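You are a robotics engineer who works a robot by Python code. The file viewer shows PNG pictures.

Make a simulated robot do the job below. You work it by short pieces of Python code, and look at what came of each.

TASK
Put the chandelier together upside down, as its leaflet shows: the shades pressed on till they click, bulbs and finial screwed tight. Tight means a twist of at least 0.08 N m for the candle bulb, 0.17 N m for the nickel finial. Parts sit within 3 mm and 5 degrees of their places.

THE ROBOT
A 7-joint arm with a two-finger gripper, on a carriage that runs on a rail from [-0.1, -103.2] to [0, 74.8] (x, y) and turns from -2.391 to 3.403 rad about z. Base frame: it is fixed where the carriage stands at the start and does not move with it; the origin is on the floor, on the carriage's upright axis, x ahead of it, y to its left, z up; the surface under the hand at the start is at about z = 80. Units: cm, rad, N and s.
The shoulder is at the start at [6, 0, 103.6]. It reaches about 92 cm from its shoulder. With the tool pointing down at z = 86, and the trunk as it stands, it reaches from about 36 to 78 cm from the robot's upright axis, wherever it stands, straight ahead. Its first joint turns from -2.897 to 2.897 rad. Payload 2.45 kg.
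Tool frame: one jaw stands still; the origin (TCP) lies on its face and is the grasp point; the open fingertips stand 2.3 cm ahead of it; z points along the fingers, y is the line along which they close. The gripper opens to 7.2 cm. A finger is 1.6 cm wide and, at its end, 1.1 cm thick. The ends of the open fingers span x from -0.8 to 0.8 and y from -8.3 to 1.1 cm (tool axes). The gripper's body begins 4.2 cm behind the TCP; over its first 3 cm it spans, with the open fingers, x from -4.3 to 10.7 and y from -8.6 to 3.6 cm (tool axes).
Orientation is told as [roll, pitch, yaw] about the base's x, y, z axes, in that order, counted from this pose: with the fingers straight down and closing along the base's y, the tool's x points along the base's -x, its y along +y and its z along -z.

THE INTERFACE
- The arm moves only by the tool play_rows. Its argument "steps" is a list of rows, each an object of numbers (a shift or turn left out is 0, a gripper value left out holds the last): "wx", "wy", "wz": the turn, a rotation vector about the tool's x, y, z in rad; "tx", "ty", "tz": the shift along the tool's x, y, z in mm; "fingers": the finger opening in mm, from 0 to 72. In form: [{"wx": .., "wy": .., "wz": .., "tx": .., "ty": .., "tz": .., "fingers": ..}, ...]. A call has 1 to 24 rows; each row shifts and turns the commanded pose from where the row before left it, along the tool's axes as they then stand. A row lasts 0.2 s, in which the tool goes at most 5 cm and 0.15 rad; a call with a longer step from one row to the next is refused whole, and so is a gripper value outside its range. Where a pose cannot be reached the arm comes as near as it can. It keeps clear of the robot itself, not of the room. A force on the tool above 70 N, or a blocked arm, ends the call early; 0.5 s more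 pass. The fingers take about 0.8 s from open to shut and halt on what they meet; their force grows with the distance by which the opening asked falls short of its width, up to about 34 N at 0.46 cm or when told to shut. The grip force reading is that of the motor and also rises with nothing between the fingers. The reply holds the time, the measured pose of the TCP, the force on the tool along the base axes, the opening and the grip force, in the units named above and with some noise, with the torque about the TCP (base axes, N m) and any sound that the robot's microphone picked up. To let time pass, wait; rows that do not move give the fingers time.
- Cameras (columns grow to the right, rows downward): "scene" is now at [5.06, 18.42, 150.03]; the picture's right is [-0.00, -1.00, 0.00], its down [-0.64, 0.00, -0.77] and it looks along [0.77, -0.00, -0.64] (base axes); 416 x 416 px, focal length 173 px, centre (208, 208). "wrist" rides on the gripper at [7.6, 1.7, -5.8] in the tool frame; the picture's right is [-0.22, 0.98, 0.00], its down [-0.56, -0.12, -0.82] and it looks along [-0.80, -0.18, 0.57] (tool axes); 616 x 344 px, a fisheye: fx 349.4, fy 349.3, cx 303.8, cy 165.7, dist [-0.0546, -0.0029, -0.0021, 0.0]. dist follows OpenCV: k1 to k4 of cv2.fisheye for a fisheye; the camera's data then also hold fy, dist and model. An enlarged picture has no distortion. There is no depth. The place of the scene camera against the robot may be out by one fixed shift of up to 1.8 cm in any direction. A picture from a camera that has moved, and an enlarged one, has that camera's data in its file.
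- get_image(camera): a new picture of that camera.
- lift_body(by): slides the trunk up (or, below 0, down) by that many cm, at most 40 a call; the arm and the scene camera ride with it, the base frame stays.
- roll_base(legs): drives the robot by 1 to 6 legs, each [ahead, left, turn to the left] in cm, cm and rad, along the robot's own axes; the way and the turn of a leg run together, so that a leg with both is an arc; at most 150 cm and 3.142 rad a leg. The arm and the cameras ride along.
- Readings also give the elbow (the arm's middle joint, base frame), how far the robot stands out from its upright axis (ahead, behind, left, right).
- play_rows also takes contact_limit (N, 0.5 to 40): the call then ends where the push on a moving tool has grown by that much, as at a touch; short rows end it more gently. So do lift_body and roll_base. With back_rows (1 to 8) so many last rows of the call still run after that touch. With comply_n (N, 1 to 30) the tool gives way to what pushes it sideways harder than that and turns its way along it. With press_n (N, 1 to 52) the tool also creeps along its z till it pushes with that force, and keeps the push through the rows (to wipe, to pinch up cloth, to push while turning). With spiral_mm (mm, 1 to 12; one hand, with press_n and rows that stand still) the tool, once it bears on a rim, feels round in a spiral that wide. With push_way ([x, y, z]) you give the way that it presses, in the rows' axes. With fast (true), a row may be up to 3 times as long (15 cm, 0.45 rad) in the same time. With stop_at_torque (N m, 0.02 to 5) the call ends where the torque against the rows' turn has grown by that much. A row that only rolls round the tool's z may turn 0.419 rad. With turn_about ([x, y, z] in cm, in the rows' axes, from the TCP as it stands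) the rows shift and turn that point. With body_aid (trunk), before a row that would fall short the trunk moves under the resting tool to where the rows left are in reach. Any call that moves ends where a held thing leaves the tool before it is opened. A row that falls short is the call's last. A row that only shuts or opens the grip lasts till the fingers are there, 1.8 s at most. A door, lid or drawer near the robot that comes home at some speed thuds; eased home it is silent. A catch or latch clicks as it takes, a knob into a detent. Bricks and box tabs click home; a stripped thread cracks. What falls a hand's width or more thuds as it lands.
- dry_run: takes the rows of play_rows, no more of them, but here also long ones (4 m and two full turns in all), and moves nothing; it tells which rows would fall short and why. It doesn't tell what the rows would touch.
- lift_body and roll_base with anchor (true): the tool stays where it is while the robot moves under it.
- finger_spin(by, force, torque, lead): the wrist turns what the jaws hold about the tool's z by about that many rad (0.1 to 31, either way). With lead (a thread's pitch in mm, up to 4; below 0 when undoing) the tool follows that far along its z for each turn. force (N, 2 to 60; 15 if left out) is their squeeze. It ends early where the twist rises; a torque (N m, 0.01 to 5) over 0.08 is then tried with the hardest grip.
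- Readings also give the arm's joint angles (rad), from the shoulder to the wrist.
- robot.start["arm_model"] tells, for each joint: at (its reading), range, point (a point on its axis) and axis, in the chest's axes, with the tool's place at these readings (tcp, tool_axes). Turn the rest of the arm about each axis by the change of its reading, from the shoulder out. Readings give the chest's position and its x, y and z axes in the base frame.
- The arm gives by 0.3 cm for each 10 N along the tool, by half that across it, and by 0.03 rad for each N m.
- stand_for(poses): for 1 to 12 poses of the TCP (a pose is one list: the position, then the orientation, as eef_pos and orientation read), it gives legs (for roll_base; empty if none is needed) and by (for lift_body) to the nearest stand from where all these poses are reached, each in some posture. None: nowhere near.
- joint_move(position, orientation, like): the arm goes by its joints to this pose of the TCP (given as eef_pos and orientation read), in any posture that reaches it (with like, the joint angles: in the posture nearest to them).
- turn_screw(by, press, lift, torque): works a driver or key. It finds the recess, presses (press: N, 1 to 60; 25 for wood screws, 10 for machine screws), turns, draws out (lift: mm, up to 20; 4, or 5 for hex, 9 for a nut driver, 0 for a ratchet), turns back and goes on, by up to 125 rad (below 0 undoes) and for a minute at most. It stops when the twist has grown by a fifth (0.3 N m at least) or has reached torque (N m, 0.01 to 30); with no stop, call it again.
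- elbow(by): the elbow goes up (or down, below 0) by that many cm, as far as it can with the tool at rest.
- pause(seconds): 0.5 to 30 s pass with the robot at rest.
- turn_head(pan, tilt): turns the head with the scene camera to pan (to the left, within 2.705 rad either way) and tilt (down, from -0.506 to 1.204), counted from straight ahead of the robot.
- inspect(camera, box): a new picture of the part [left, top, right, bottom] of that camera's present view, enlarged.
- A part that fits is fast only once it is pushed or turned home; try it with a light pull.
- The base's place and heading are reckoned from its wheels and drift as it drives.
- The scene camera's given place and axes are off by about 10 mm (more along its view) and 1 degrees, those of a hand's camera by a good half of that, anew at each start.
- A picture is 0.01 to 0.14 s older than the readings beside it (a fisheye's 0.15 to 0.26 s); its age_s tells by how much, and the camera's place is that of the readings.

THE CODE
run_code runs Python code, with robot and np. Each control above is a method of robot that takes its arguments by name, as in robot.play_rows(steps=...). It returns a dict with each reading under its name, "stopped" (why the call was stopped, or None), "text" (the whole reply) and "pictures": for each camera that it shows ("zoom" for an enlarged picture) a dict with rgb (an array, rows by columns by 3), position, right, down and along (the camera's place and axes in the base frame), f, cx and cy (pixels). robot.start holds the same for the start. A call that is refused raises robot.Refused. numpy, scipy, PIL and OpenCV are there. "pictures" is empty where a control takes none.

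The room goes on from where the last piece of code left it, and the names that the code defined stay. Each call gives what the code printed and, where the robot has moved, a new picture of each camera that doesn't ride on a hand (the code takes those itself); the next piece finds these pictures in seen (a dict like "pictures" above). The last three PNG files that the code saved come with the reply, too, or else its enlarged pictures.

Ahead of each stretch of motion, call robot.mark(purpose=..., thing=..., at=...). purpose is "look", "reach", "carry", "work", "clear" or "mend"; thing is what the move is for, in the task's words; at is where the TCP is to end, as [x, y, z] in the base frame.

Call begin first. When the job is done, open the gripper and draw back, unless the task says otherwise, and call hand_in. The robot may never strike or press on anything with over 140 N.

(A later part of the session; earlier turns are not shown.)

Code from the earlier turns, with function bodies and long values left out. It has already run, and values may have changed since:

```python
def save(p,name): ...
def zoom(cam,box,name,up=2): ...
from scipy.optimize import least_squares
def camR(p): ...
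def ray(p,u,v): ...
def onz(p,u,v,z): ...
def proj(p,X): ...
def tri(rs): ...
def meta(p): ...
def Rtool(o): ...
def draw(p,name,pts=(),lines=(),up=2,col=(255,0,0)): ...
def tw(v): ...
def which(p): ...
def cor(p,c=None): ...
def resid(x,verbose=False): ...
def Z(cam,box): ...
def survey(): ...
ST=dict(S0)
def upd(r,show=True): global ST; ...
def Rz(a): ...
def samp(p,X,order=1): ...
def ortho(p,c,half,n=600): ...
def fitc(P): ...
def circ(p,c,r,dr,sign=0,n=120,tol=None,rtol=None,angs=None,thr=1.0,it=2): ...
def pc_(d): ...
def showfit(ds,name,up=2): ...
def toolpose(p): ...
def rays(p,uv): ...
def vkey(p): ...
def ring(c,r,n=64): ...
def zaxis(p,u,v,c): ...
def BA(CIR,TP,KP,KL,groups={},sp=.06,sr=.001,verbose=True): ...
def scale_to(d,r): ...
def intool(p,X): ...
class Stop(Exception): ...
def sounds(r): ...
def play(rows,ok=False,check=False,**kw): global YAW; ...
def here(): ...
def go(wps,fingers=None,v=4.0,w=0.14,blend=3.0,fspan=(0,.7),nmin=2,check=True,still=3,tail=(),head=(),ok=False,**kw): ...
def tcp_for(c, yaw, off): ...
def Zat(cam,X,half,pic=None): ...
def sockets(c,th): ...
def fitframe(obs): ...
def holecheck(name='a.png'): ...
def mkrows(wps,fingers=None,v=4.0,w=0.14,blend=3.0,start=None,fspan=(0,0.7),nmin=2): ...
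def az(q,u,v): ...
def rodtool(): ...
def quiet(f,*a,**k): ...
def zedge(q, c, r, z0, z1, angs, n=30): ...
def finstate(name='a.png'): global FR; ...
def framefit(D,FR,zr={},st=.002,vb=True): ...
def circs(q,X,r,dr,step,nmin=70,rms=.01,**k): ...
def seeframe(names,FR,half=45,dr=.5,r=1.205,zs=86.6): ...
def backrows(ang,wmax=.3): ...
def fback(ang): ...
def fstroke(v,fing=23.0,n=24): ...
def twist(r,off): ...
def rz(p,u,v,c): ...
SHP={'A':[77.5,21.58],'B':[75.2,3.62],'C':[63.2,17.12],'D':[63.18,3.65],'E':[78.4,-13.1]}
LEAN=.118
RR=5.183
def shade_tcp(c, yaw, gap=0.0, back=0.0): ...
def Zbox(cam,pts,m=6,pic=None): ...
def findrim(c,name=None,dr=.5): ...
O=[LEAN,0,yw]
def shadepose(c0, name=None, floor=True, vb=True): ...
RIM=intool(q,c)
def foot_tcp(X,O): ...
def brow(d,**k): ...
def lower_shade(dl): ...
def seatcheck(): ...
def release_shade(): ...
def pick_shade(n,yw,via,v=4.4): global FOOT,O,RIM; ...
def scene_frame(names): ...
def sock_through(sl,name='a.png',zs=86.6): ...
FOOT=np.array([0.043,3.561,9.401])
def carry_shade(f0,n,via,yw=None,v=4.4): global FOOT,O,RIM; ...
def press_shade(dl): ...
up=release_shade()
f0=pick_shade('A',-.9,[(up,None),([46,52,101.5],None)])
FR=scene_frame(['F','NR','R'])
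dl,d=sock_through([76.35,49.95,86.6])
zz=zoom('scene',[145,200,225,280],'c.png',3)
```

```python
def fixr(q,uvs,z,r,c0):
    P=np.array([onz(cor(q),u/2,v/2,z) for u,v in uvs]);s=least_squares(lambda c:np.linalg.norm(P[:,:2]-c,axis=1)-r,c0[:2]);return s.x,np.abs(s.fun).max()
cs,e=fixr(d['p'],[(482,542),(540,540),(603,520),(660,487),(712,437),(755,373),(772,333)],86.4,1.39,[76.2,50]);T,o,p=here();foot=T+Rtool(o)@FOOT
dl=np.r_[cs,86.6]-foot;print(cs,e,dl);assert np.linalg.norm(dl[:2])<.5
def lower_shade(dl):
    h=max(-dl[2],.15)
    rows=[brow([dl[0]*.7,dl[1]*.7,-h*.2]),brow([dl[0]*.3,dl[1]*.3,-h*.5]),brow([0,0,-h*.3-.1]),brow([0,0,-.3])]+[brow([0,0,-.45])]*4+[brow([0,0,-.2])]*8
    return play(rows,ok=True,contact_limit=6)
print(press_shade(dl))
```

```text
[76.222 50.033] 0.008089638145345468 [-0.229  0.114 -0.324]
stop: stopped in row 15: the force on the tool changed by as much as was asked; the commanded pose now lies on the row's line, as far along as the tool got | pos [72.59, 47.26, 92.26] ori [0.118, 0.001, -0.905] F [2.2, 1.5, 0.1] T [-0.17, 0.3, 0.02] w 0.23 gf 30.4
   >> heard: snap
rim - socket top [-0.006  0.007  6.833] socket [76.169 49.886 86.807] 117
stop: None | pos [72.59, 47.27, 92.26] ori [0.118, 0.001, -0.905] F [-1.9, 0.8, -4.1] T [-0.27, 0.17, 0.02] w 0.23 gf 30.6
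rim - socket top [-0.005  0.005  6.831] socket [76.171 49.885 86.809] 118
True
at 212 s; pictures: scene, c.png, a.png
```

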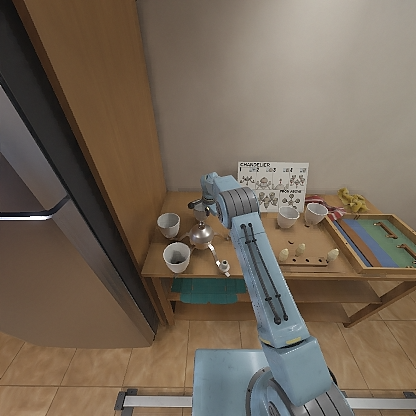

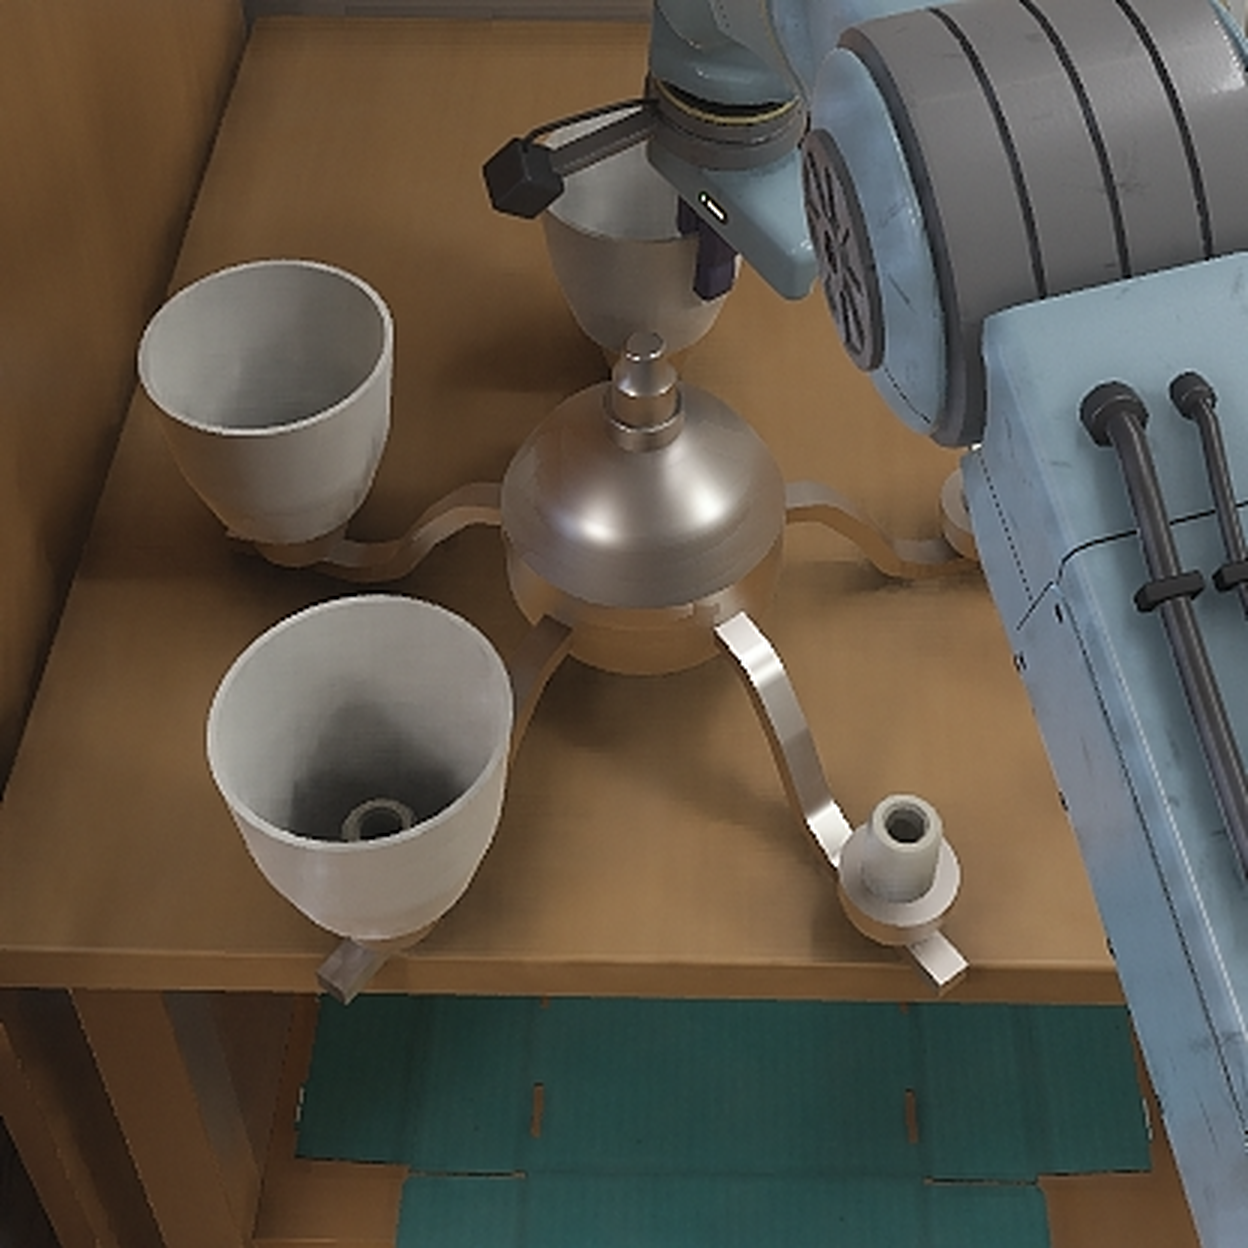

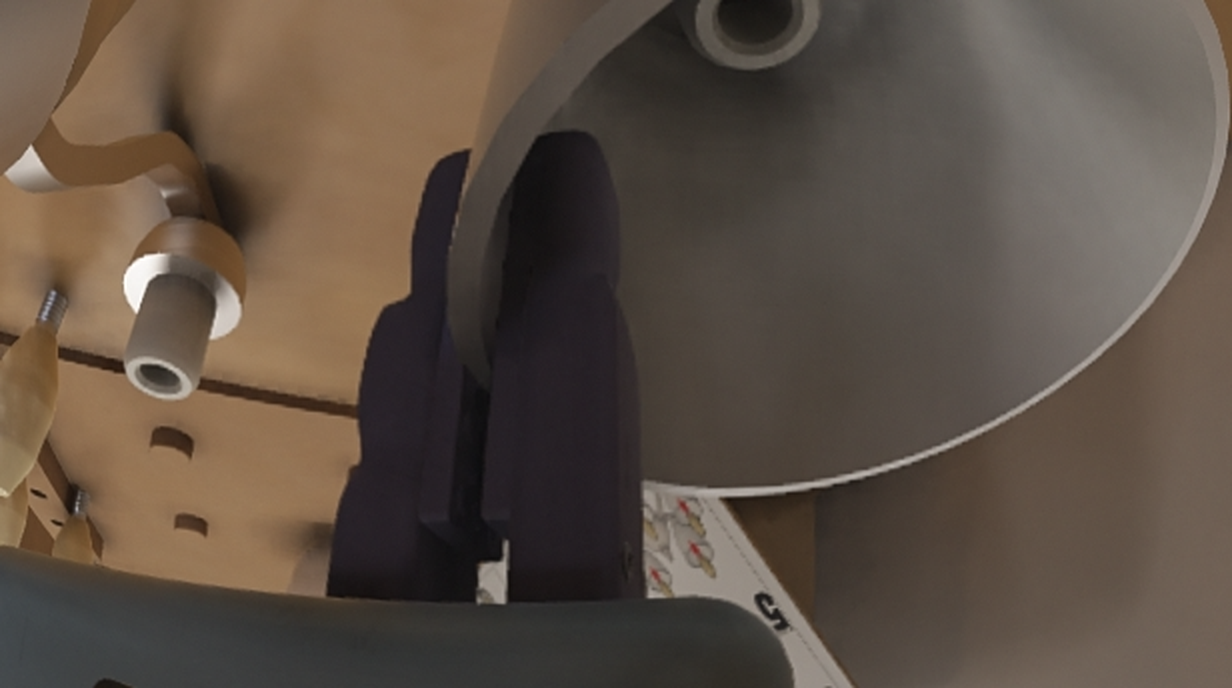

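```python
def release_shade():
    T,o,p=here();R=Rtool(o);robot.mark(purpose='clear',thing='shade',at=(T+R@[0,.5,-6]).tolist())
    r=play([brow([0,0,min(ST['ft_force'][2]*.035,0)]),{},dict(fingers=15)]);assert r['grip_width']>1.2 and 'pop' not in r['text']
    T,o,p=here();R=Rtool(o);return [(T+R@[0,.55,-.3],None),(T+R@[0,.55,-6],None)]
def pick_shade(c,yw,via,v=4.4,purpose='reach'):
    global FOOT,RIM,O
    O=[LEAN,0,yw]
    play([dict(ty=4.5,tz=-1)]);robot.mark(purpose=purpose,thing='shade',at=shade_tcp(c,yw).tolist())
    r=go(via[1:]+[(shade_tcp(c,yw,.6,9.5),O),(shade_tcp(c,yw,.6,5.2),O)],v=v,blend=2,still=2);assert 'pop' not in r['text']
    X,d=findrim(c,'a.png');assert np.linalg.norm(X-c)<1.2 and d['n']>50
    hi=np.array([0,0,.25])
    go([(shade_tcp(X,yw,.55,3.3),O),(shade_tcp(X,yw,.22,.25),O)],v=1.8,blend=.8,still=2)
    X2,d2=findrim(X);T,o,p=here();e=Rtool(o).T@(shade_tcp(X2,yw)-T);print('to go',e);assert np.abs(e).max()<.7
    r=play([dict(tx=e[0]*10-.5,ty=e[1]*10+.3,fingers=8),dict(fingers=0),{}]);assert .1<r['grip_width']<.5
    c,ax,q=shadepose(X2,'b.png',floor=purpose=='reach');FOOT=intool(q,c-10*ax);RIM=intool(q,c);return c-10*ax
via=release_shade()
f0=pick_shade(np.array([46.35,58.8,93.45]),-.5,via+[([69,48.5,104.3],None),([52,53,104.3],[LEAN,0,-.6])],purpose='mend')
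X=seatcheck()
```

```text
stop: None | pos [72.58, 47.15, 92.46] ori [0.129, -0.001, -0.904] F [0.5, -0.4, -0.5] T [0.02, -0.01, 0.01] w 1.49 gf 0.1
stop: None | pos [73.04, 47.55, 92.44] ori [0.129, 0.002, -0.904] F [0.1, 0.8, 0.0] T [0.02, -0.01, 0.0] w 1.49 gf 0.0
stop: None | pos [44.13, 54.69, 97.53] ori [0.115, 0.009, -0.497] F [0.3, -0.2, 0.2] T [0.0, 0.03, -0.02] w 1.49 gf 0.0
   at [44.166 54.68  97.514] [ 0.117  0.007 -0.495] q [-0.585, 0.45, -0.016, 2.019, -0.049, 0.668, 0.796] rows 15 t 216.2
rim ([46.332, 58.846, 93.45], np.float64(5.302), 77, 0.007) -> [46.177 58.857 93.664]
stop: None | pos [43.94, 54.95, 92.7] ori [0.114, -0.003, -0.504] F [0.9, 0.0, 0.1] T [0.01, 0.0, 0.02] w 1.49 gf 0.0
   at [43.923 54.911 92.746] [ 0.112 -0.004 -0.504] q [-0.595, 0.538, -0.014, 2.061, 0.0, 0.515, 0.84] rows 8 t 217.9
rim ([46.172, 58.846, 93.664], np.float64(5.138), 69, 0.009) -> [46.234 58.839 93.625]
to go [-0.143 -0.125  0.31 ]
stop: None | pos [43.94, 54.75, 92.81] ori [0.114, -0.003, -0.504] F [0.5, 0.0, 0.2] T [0.01, 0.02, -0.02] w 0.24 gf 30.7
shade rim [46.303 58.649 93.676] axis [-0.001 -0.001  1.   ] n [85] rms 0.014 | tool: rim [ 0.042  4.68  -0.336] foot [0.091 3.563 9.601]
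rim - socket top [-0.028 -0.051  6.944] socket [46.332 58.702 86.735] 109
at 219 s; pictures: scene, a.png, b.png
```

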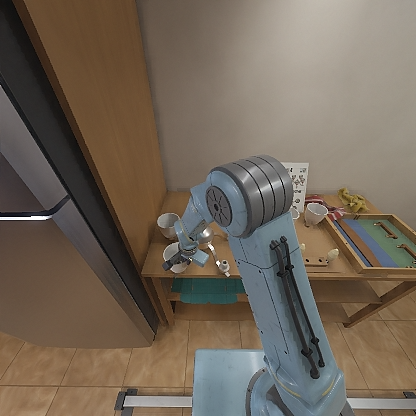

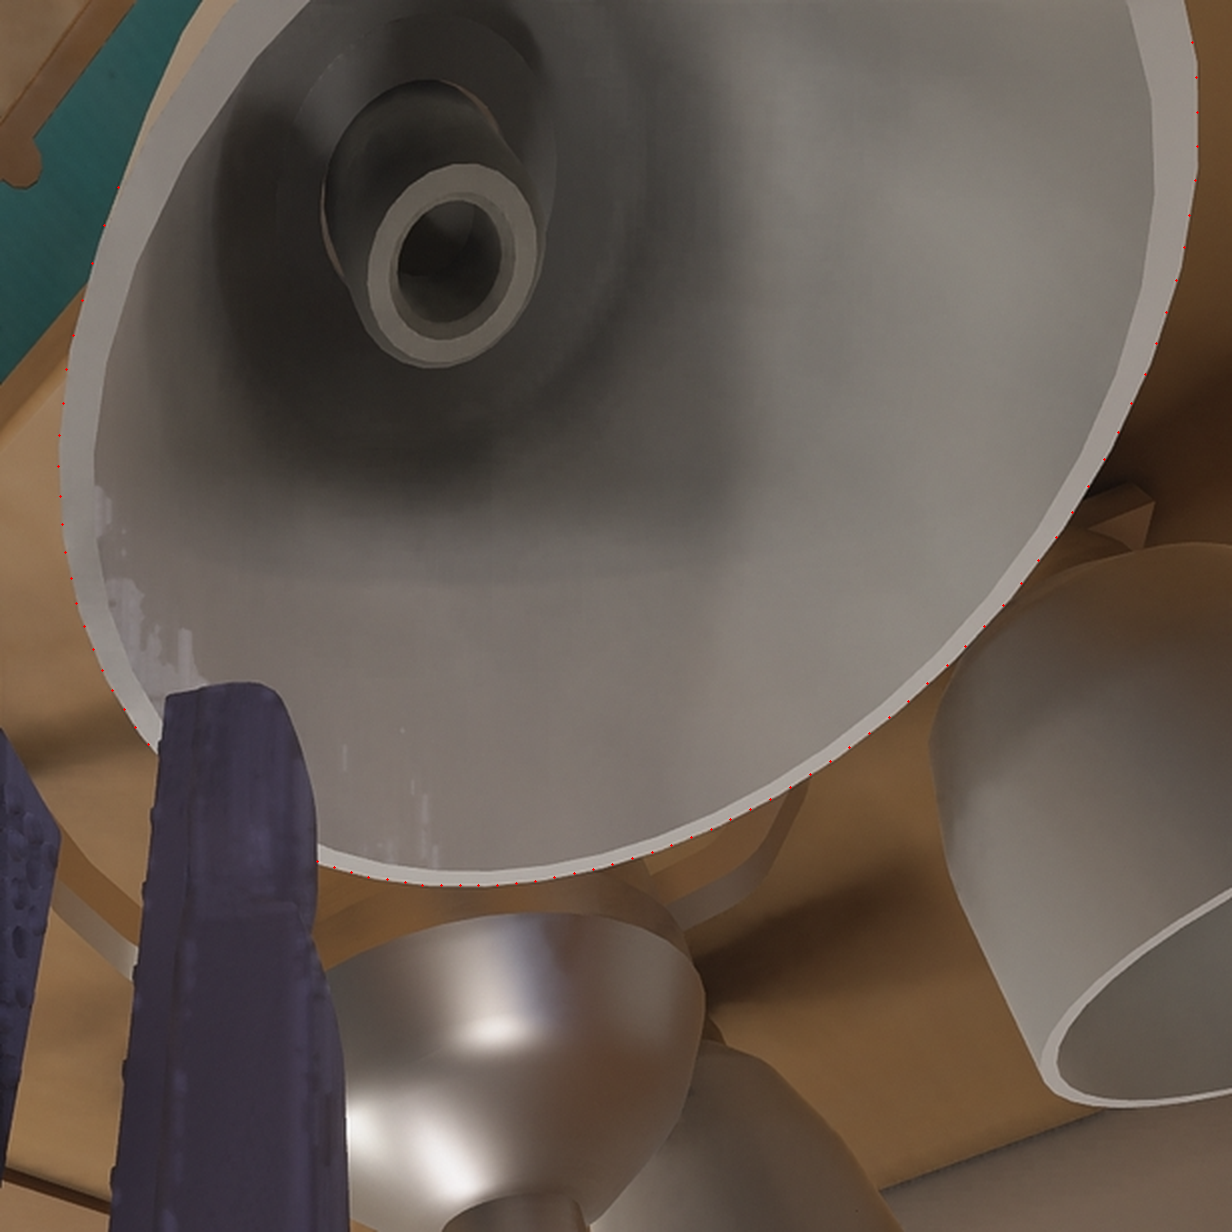

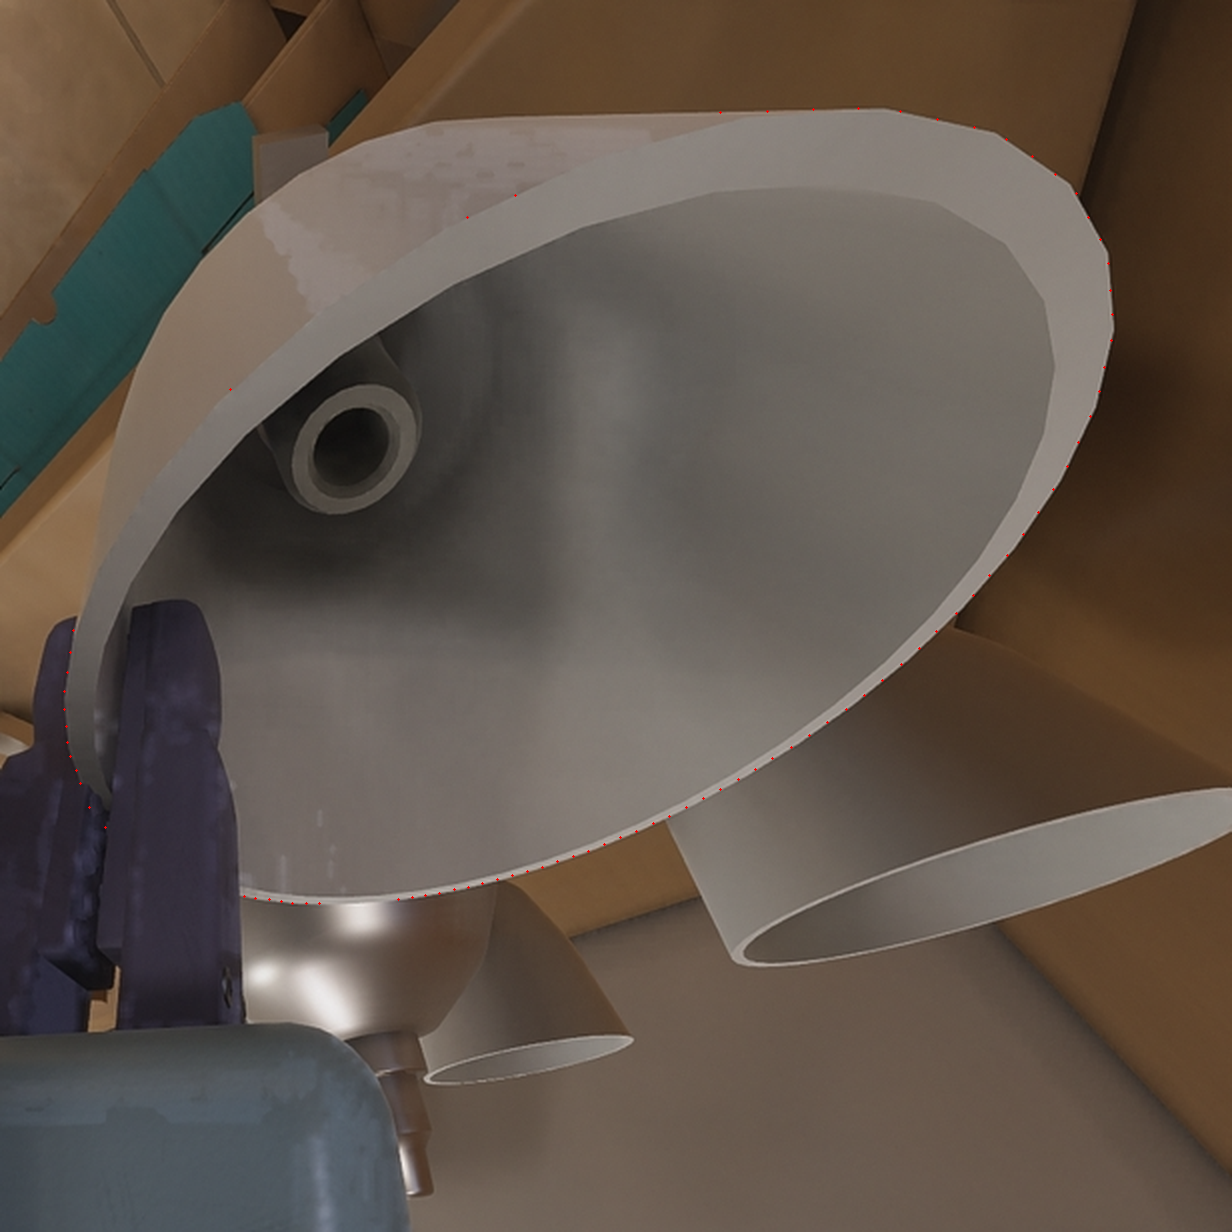

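```python
r=play([brow([.02,.04,-.15])]+[brow([0,0,-.15])]*4,ok=True,contact_limit=7);X=seatcheck()
if 'snap' in r['text']:
    F=np.array(r['ft_force']);r=play([brow([F[0]*.012,F[1]*.012,max(.03*(F[2]+5.),.03)]),{},{}]);X=seatcheck()
draw(here()[2],'a.png')
```

```text
stop: stopped in row 3: the force on the tool changed by as much as was asked; the commanded pose now lies on the row's line, as far along as the tool got | pos [44.05, 54.8, 92.65] ori [0.113, -0.003, -0.502] F [-0.3, 0.4, -0.7] T [-0.11, -0.18, -0.09] w 0.24 gf 31.1
   >> heard: snap
rim - socket top [-0.017  0.004  6.829] socket [46.315 58.681 86.807] 112
stop: None | pos [44.05, 54.8, 92.65] ori [0.113, -0.003, -0.502] F [-2.8, 0.5, 0.3] T [-0.14, -0.16, -0.07] w 0.24 gf 30.8
rim - socket top [-0.016  0.002  6.826] socket [46.319 58.682 86.807] 115
at 221 s; pictures: scene, a.png
```

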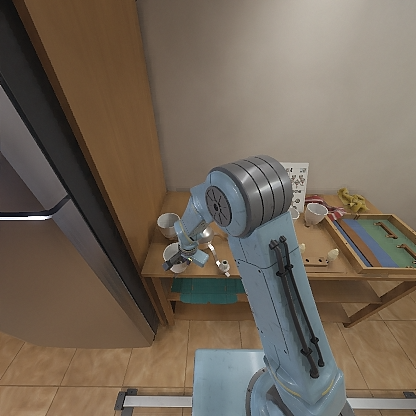

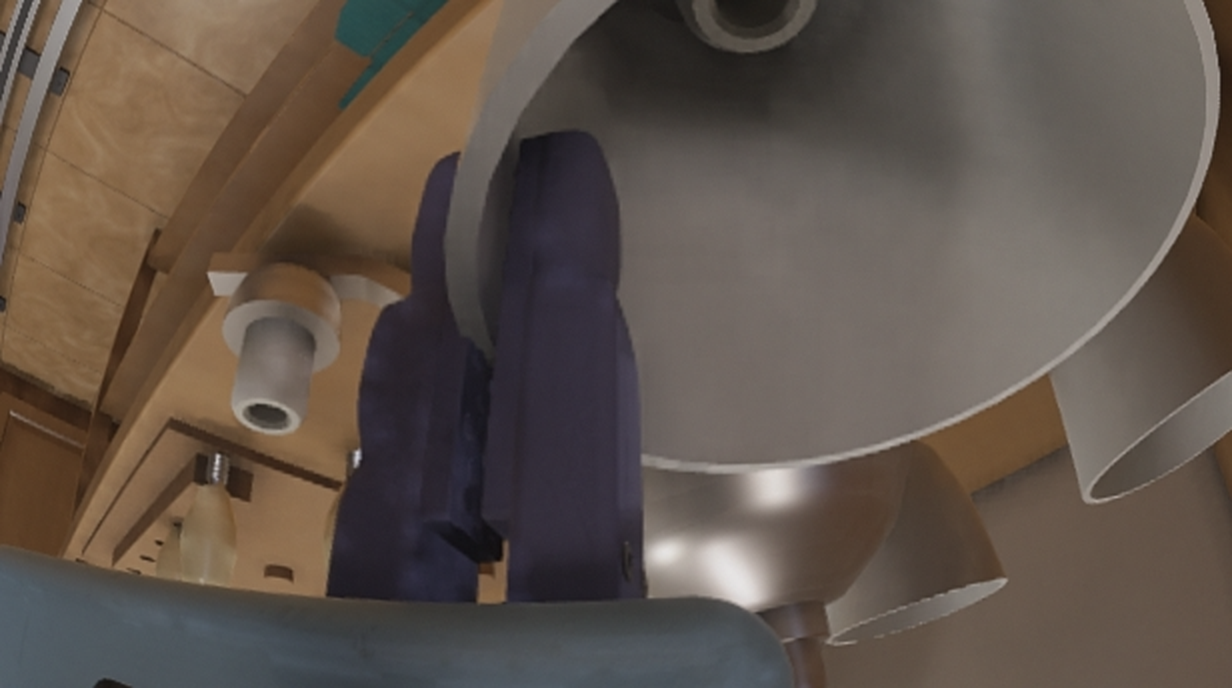

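```python
via=release_shade()
f0=pick_shade(np.r_[SHP['B'],90.7],-1.3,via+[([45,50,101],None)])
FR=scene_frame(['NR','R'])
dl,d=carry_shade(f0,'NR',[],yw=-.5)
```

```text
stop: None | pos [44.11, 54.79, 92.8] ori [0.113, -0.003, -0.502] F [-0.8, 0.6, -0.1] T [0.03, 0.0, -0.02] w 1.46 gf 0.1
stop: None | pos [44.22, 55.13, 92.77] ori [0.113, -0.003, -0.502] F [0.5, -0.6, 0.7] T [-0.01, -0.02, 0.02] w 1.46 gf 0.1
stop: None | pos [70.65, 2.3, 94.5] ori [0.12, 0.001, -1.3] F [1.2, 0.1, 0.5] T [0.05, -0.02, 0.01] w 1.46 gf 0.2
   at [70.646  2.308 94.557] [ 0.119 -0.001 -1.3  ] q [0.304, 1.035, -0.26, 0.942, -0.03, 1.306, 0.367] rows 21 t 226.6
rim ([74.993, 3.59, 90.7], np.float64(5.175), 76, 0.008) -> [75.     3.581 90.686]
stop: None | pos [70.65, 2.51, 89.82] ori [0.12, 0.001, -1.3] F [0.3, 1.1, 0.3] T [0.02, 0.0, 0.0] w 1.46 gf 0.2
   at [70.588  2.491 89.843] [ 0.121  0.001 -1.3  ] q [0.305, 1.086, -0.246, 0.981, 0.017, 1.196, 0.387] rows 8 t 228.3
rim ([74.992, 3.695, 90.686], np.float64(5.223), 80, 0.015) -> [74.958  3.737 90.721]
to go [ 0.032 -0.139  0.307]
stop: None | pos [70.54, 2.36, 89.89] ori [0.12, 0.001, -1.3] F [0.1, 0.0, -0.6] T [-0.02, 0.02, 0.0] w 0.41 gf 32.4
shade rim [74.905  3.325 90.647] axis [-0.002 -0.009  1.   ] n [95, 62] rms 0.031 | tool: rim [-0.221  4.636 -0.34 ] foot [-0.146  3.483  9.593]
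scene frame ['NR', 'R'] [60.09  49.472  0.029] 0.004
stop: None | pos [44.71, 35.69, 96.74] ori [0.119, -0.003, -0.497] F [-1.0, 0.5, -2.4] T [-0.08, 0.01, 0.01] w 0.41 gf 32.4
   at [44.768 35.544 96.759] [ 0.12  -0.002 -0.498] q [-0.141, 0.354, -0.014, 2.236, 0.072, 0.565, 0.293] rows 19 t 233.1
shade rim [47.149 39.459 97.646] axis [ 0.002 -0.004  1.   ] n [88, 51] rms 0.039 | tool: rim [-0.222  4.651 -0.33 ] foot [-0.155  3.477  9.6  ]
foot moved in hand by [-0.009 -0.006  0.007]
socket ([46.763, 39.385, 86.61], np.float64(1.306), 31, 0.006) foot [47.119 39.513 87.654] delta [-0.356 -0.128 -1.044]
at 233 s; pictures: scene, b.png, a.png
```

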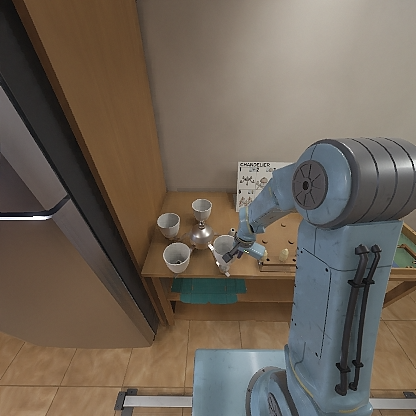

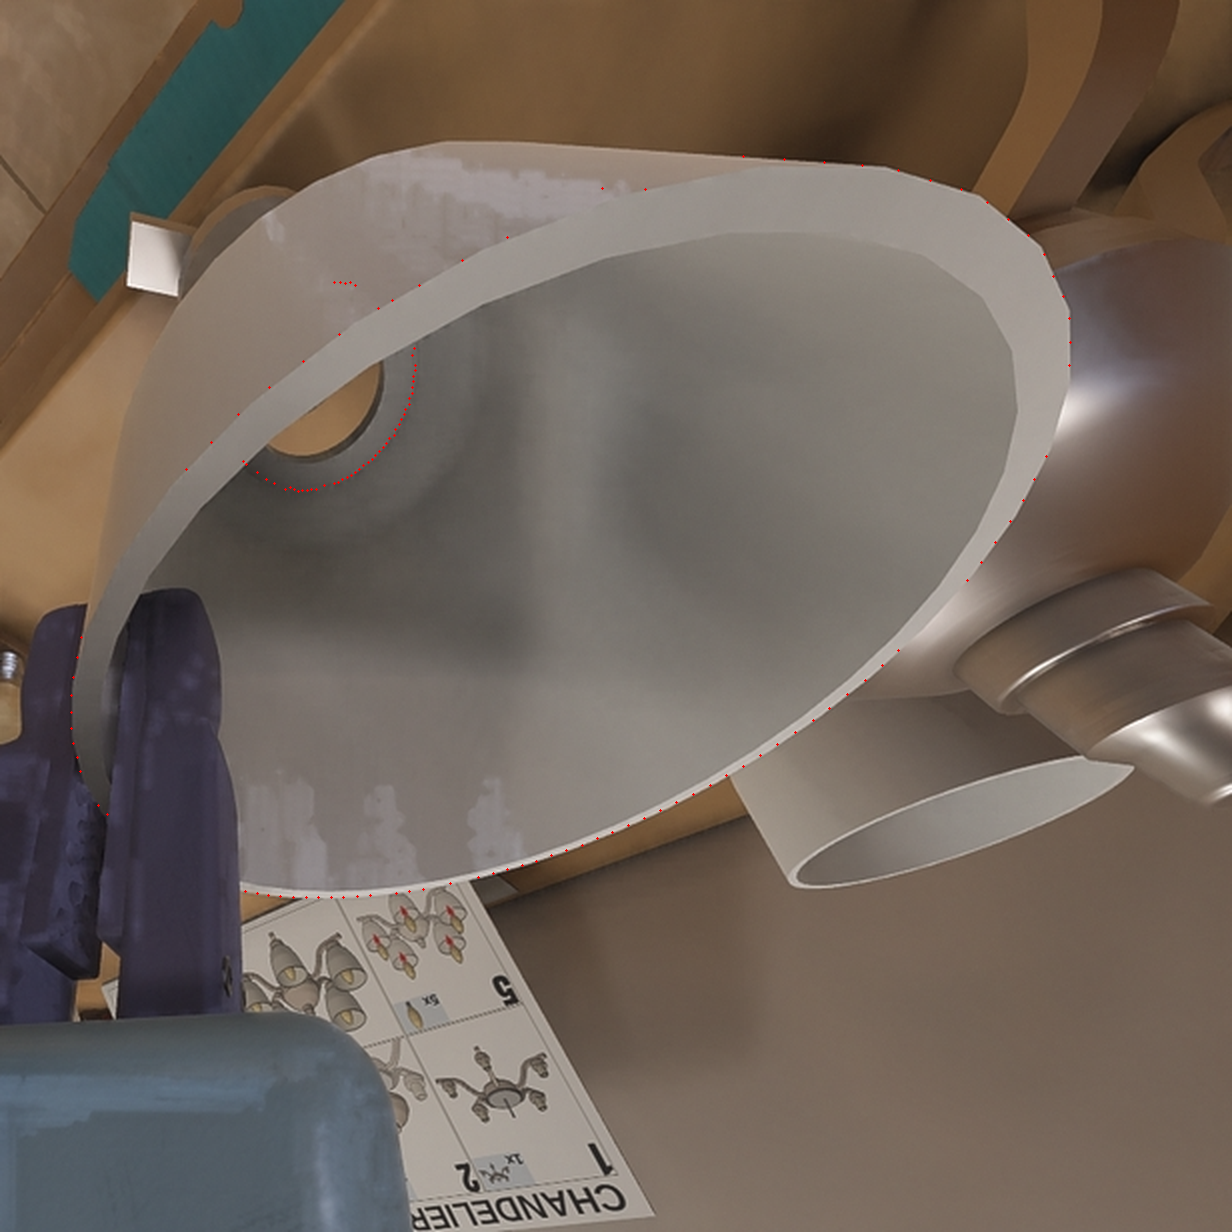

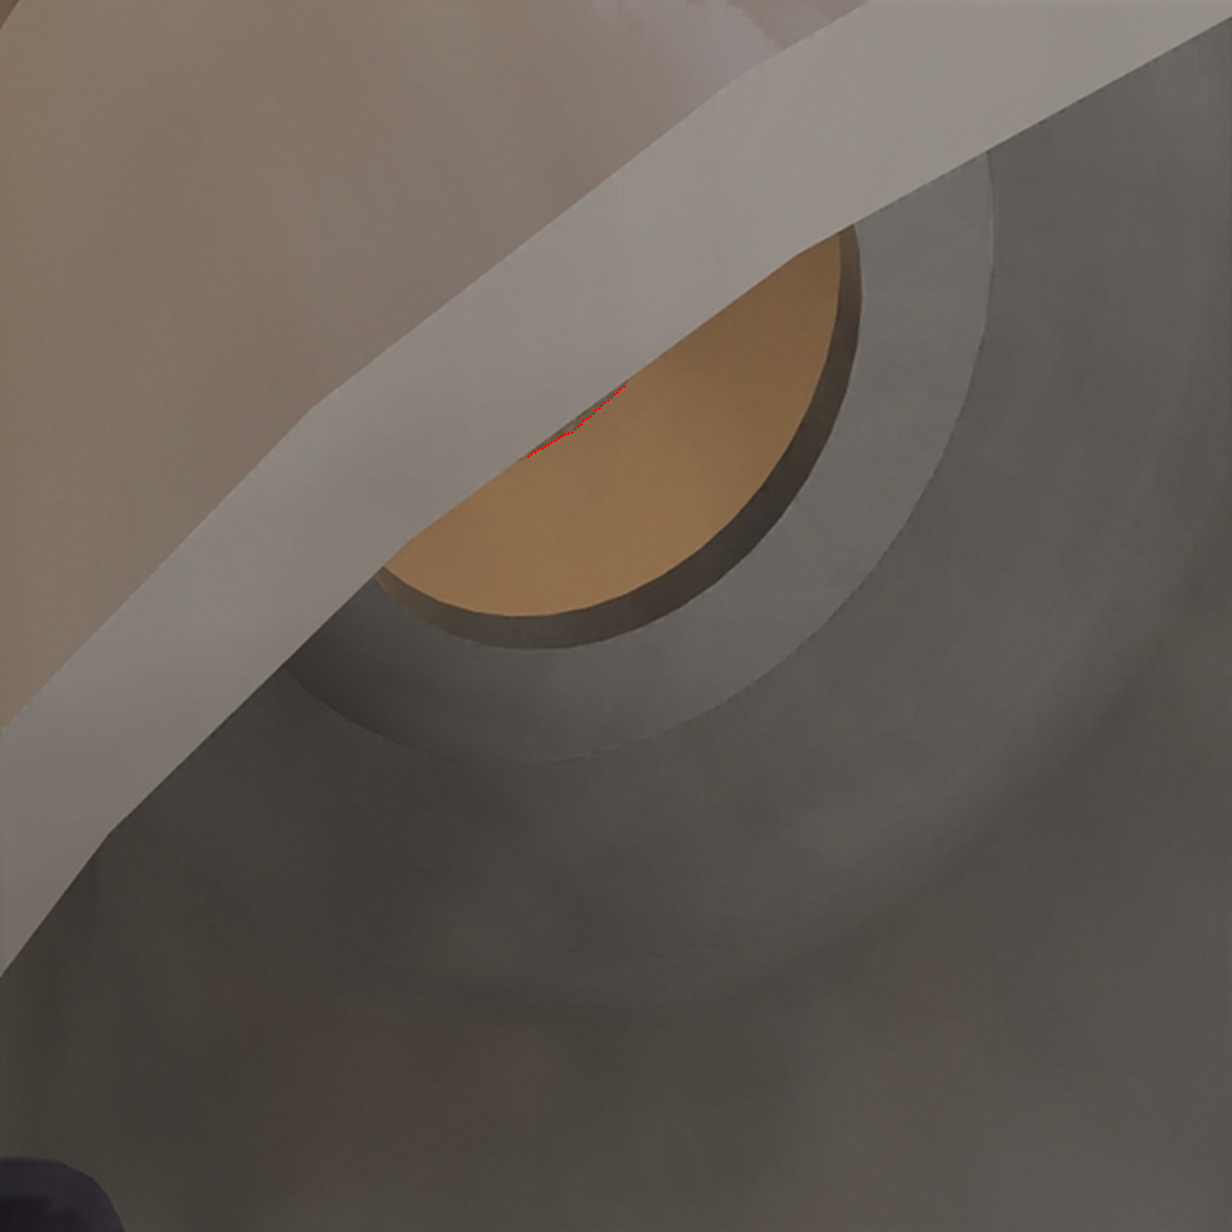

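```python
dl=np.array([-.31,-.12,-1.0]);print(press_shade(dl))
```

```text
stop: stopped in row 15: the force on the tool changed by as much as was asked; the commanded pose now lies on the row's line, as far along as the tool got | pos [44.38, 35.49, 92.71] ori [0.118, -0.006, -0.498] F [-1.9, 2.2, -1.1] T [-0.2, -0.1, 0.03] w 0.41 gf 32.9
   >> heard: snap
rim - socket top [-0.009 -0.008  6.825] socket [46.804 39.499 86.724] 119
stop: None | pos [44.38, 35.49, 92.71] ori [0.118, -0.006, -0.498] F [-1.3, 1.1, -6.3] T [-0.19, -0.06, 0.0] w 0.41 gf 32.2
rim - socket top [-0.009 -0.009  6.825] socket [46.802 39.509 86.722] 119
True
at 237 s; pictures: scene, c.png, a.png
```

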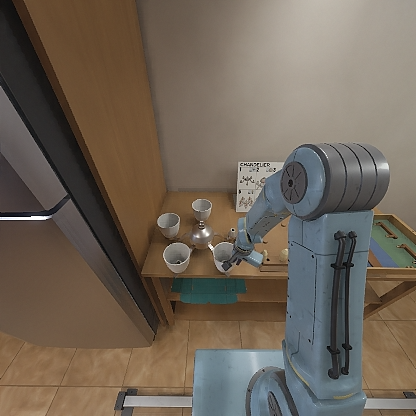

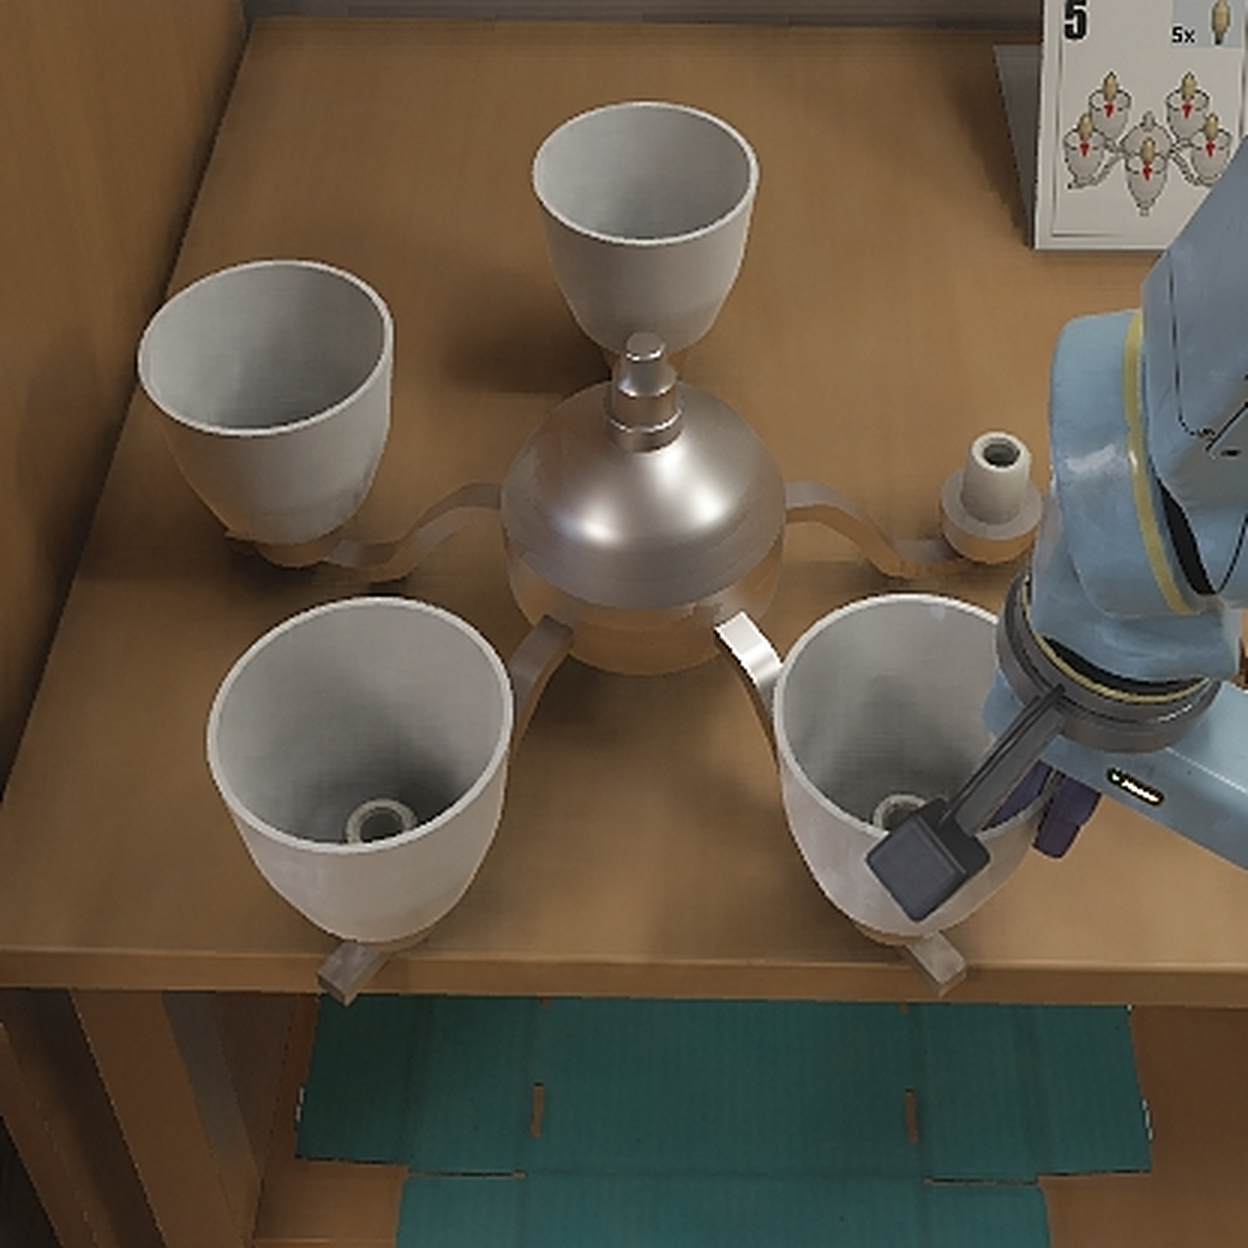

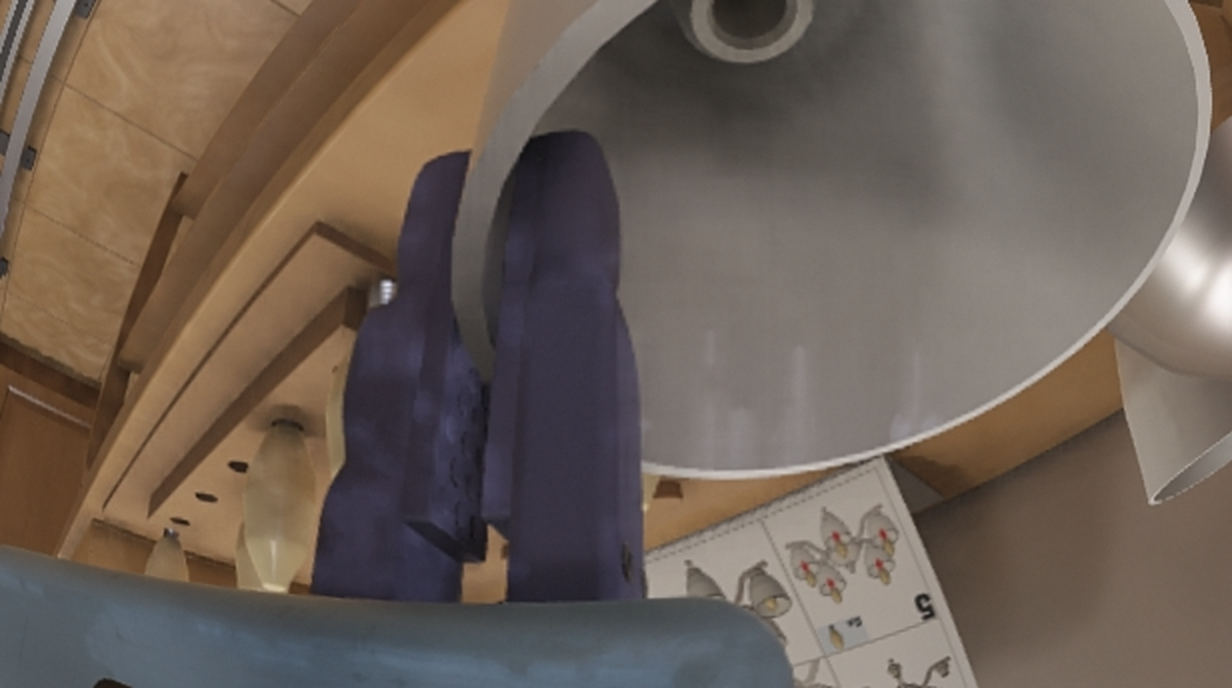

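```python
via=release_shade();play([dict(ty=4.5,tz=-1)])
yw=-1.3;O=[LEAN,0,yw];c=np.r_[SHP['E'],90.7]-[.15,0,0]
robot.mark(purpose='reach',thing='shade',at=shade_tcp(c,yw).tolist())
r=go(via[1:]+[([46,33,100],None),(shade_tcp(c,yw,.6,6.5)+[0,21.3,0],O)],v=4.4,blend=2,still=0);assert 'pop' not in r['text']
r=upd(robot.roll_base(legs=[[0,-22,0]]));print(r['robot x, y, heading']);sounds(r)
X,d=findrim(c,'a.png');T,o,p=here();print(T,o,shade_tcp(X,yw,.6,6.5));draw(p,'b.png')
zB1=zoom('scene',[185,222,305,300],'c.png',3)
```

```text
stop: None | pos [44.41, 35.51, 92.68] ori [0.118, -0.006, -0.498] F [-0.8, -0.4, -0.2] T [0.04, 0.01, 0.0] w 1.46 gf 0.0
stop: None | pos [44.69, 35.96, 92.75] ori [0.118, -0.006, -0.498] F [-1.0, -1.1, 0.6] T [0.0, 0.01, 0.0] w 1.46 gf 0.0
stop: None | pos [73.43, 6.91, 95.82] ori [0.12, 0.008, -1.298] F [-0.6, -0.6, 0.3] T [-0.02, -0.01, -0.01] w 1.46 gf 0.1
   at [73.546  6.868 96.064] [ 0.12   0.007 -1.299] q [0.229, 1.065, -0.288, 0.838, -0.045, 1.4, 0.419] rows 14 t 242.1
stop: None | pos [73.44, -14.2, 95.85] ori [0.121, 0.008, -1.295] F [-0.5, 1.6, 1.0] T [-0.01, -0.01, 0.0] w 1.46 gf 0.1
[0.16, 8.02, 0.004]
rim ([78.311, -13.396, 90.7], np.float64(5.175), 82, 0.005) -> [ 78.318 -13.405  90.683]
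[ 73.477 -14.149  95.867] [ 0.12   0.007 -1.295] [ 73.679 -14.693  96.009]
at 244 s; pictures: scene, a.png, b.png, c.png
```

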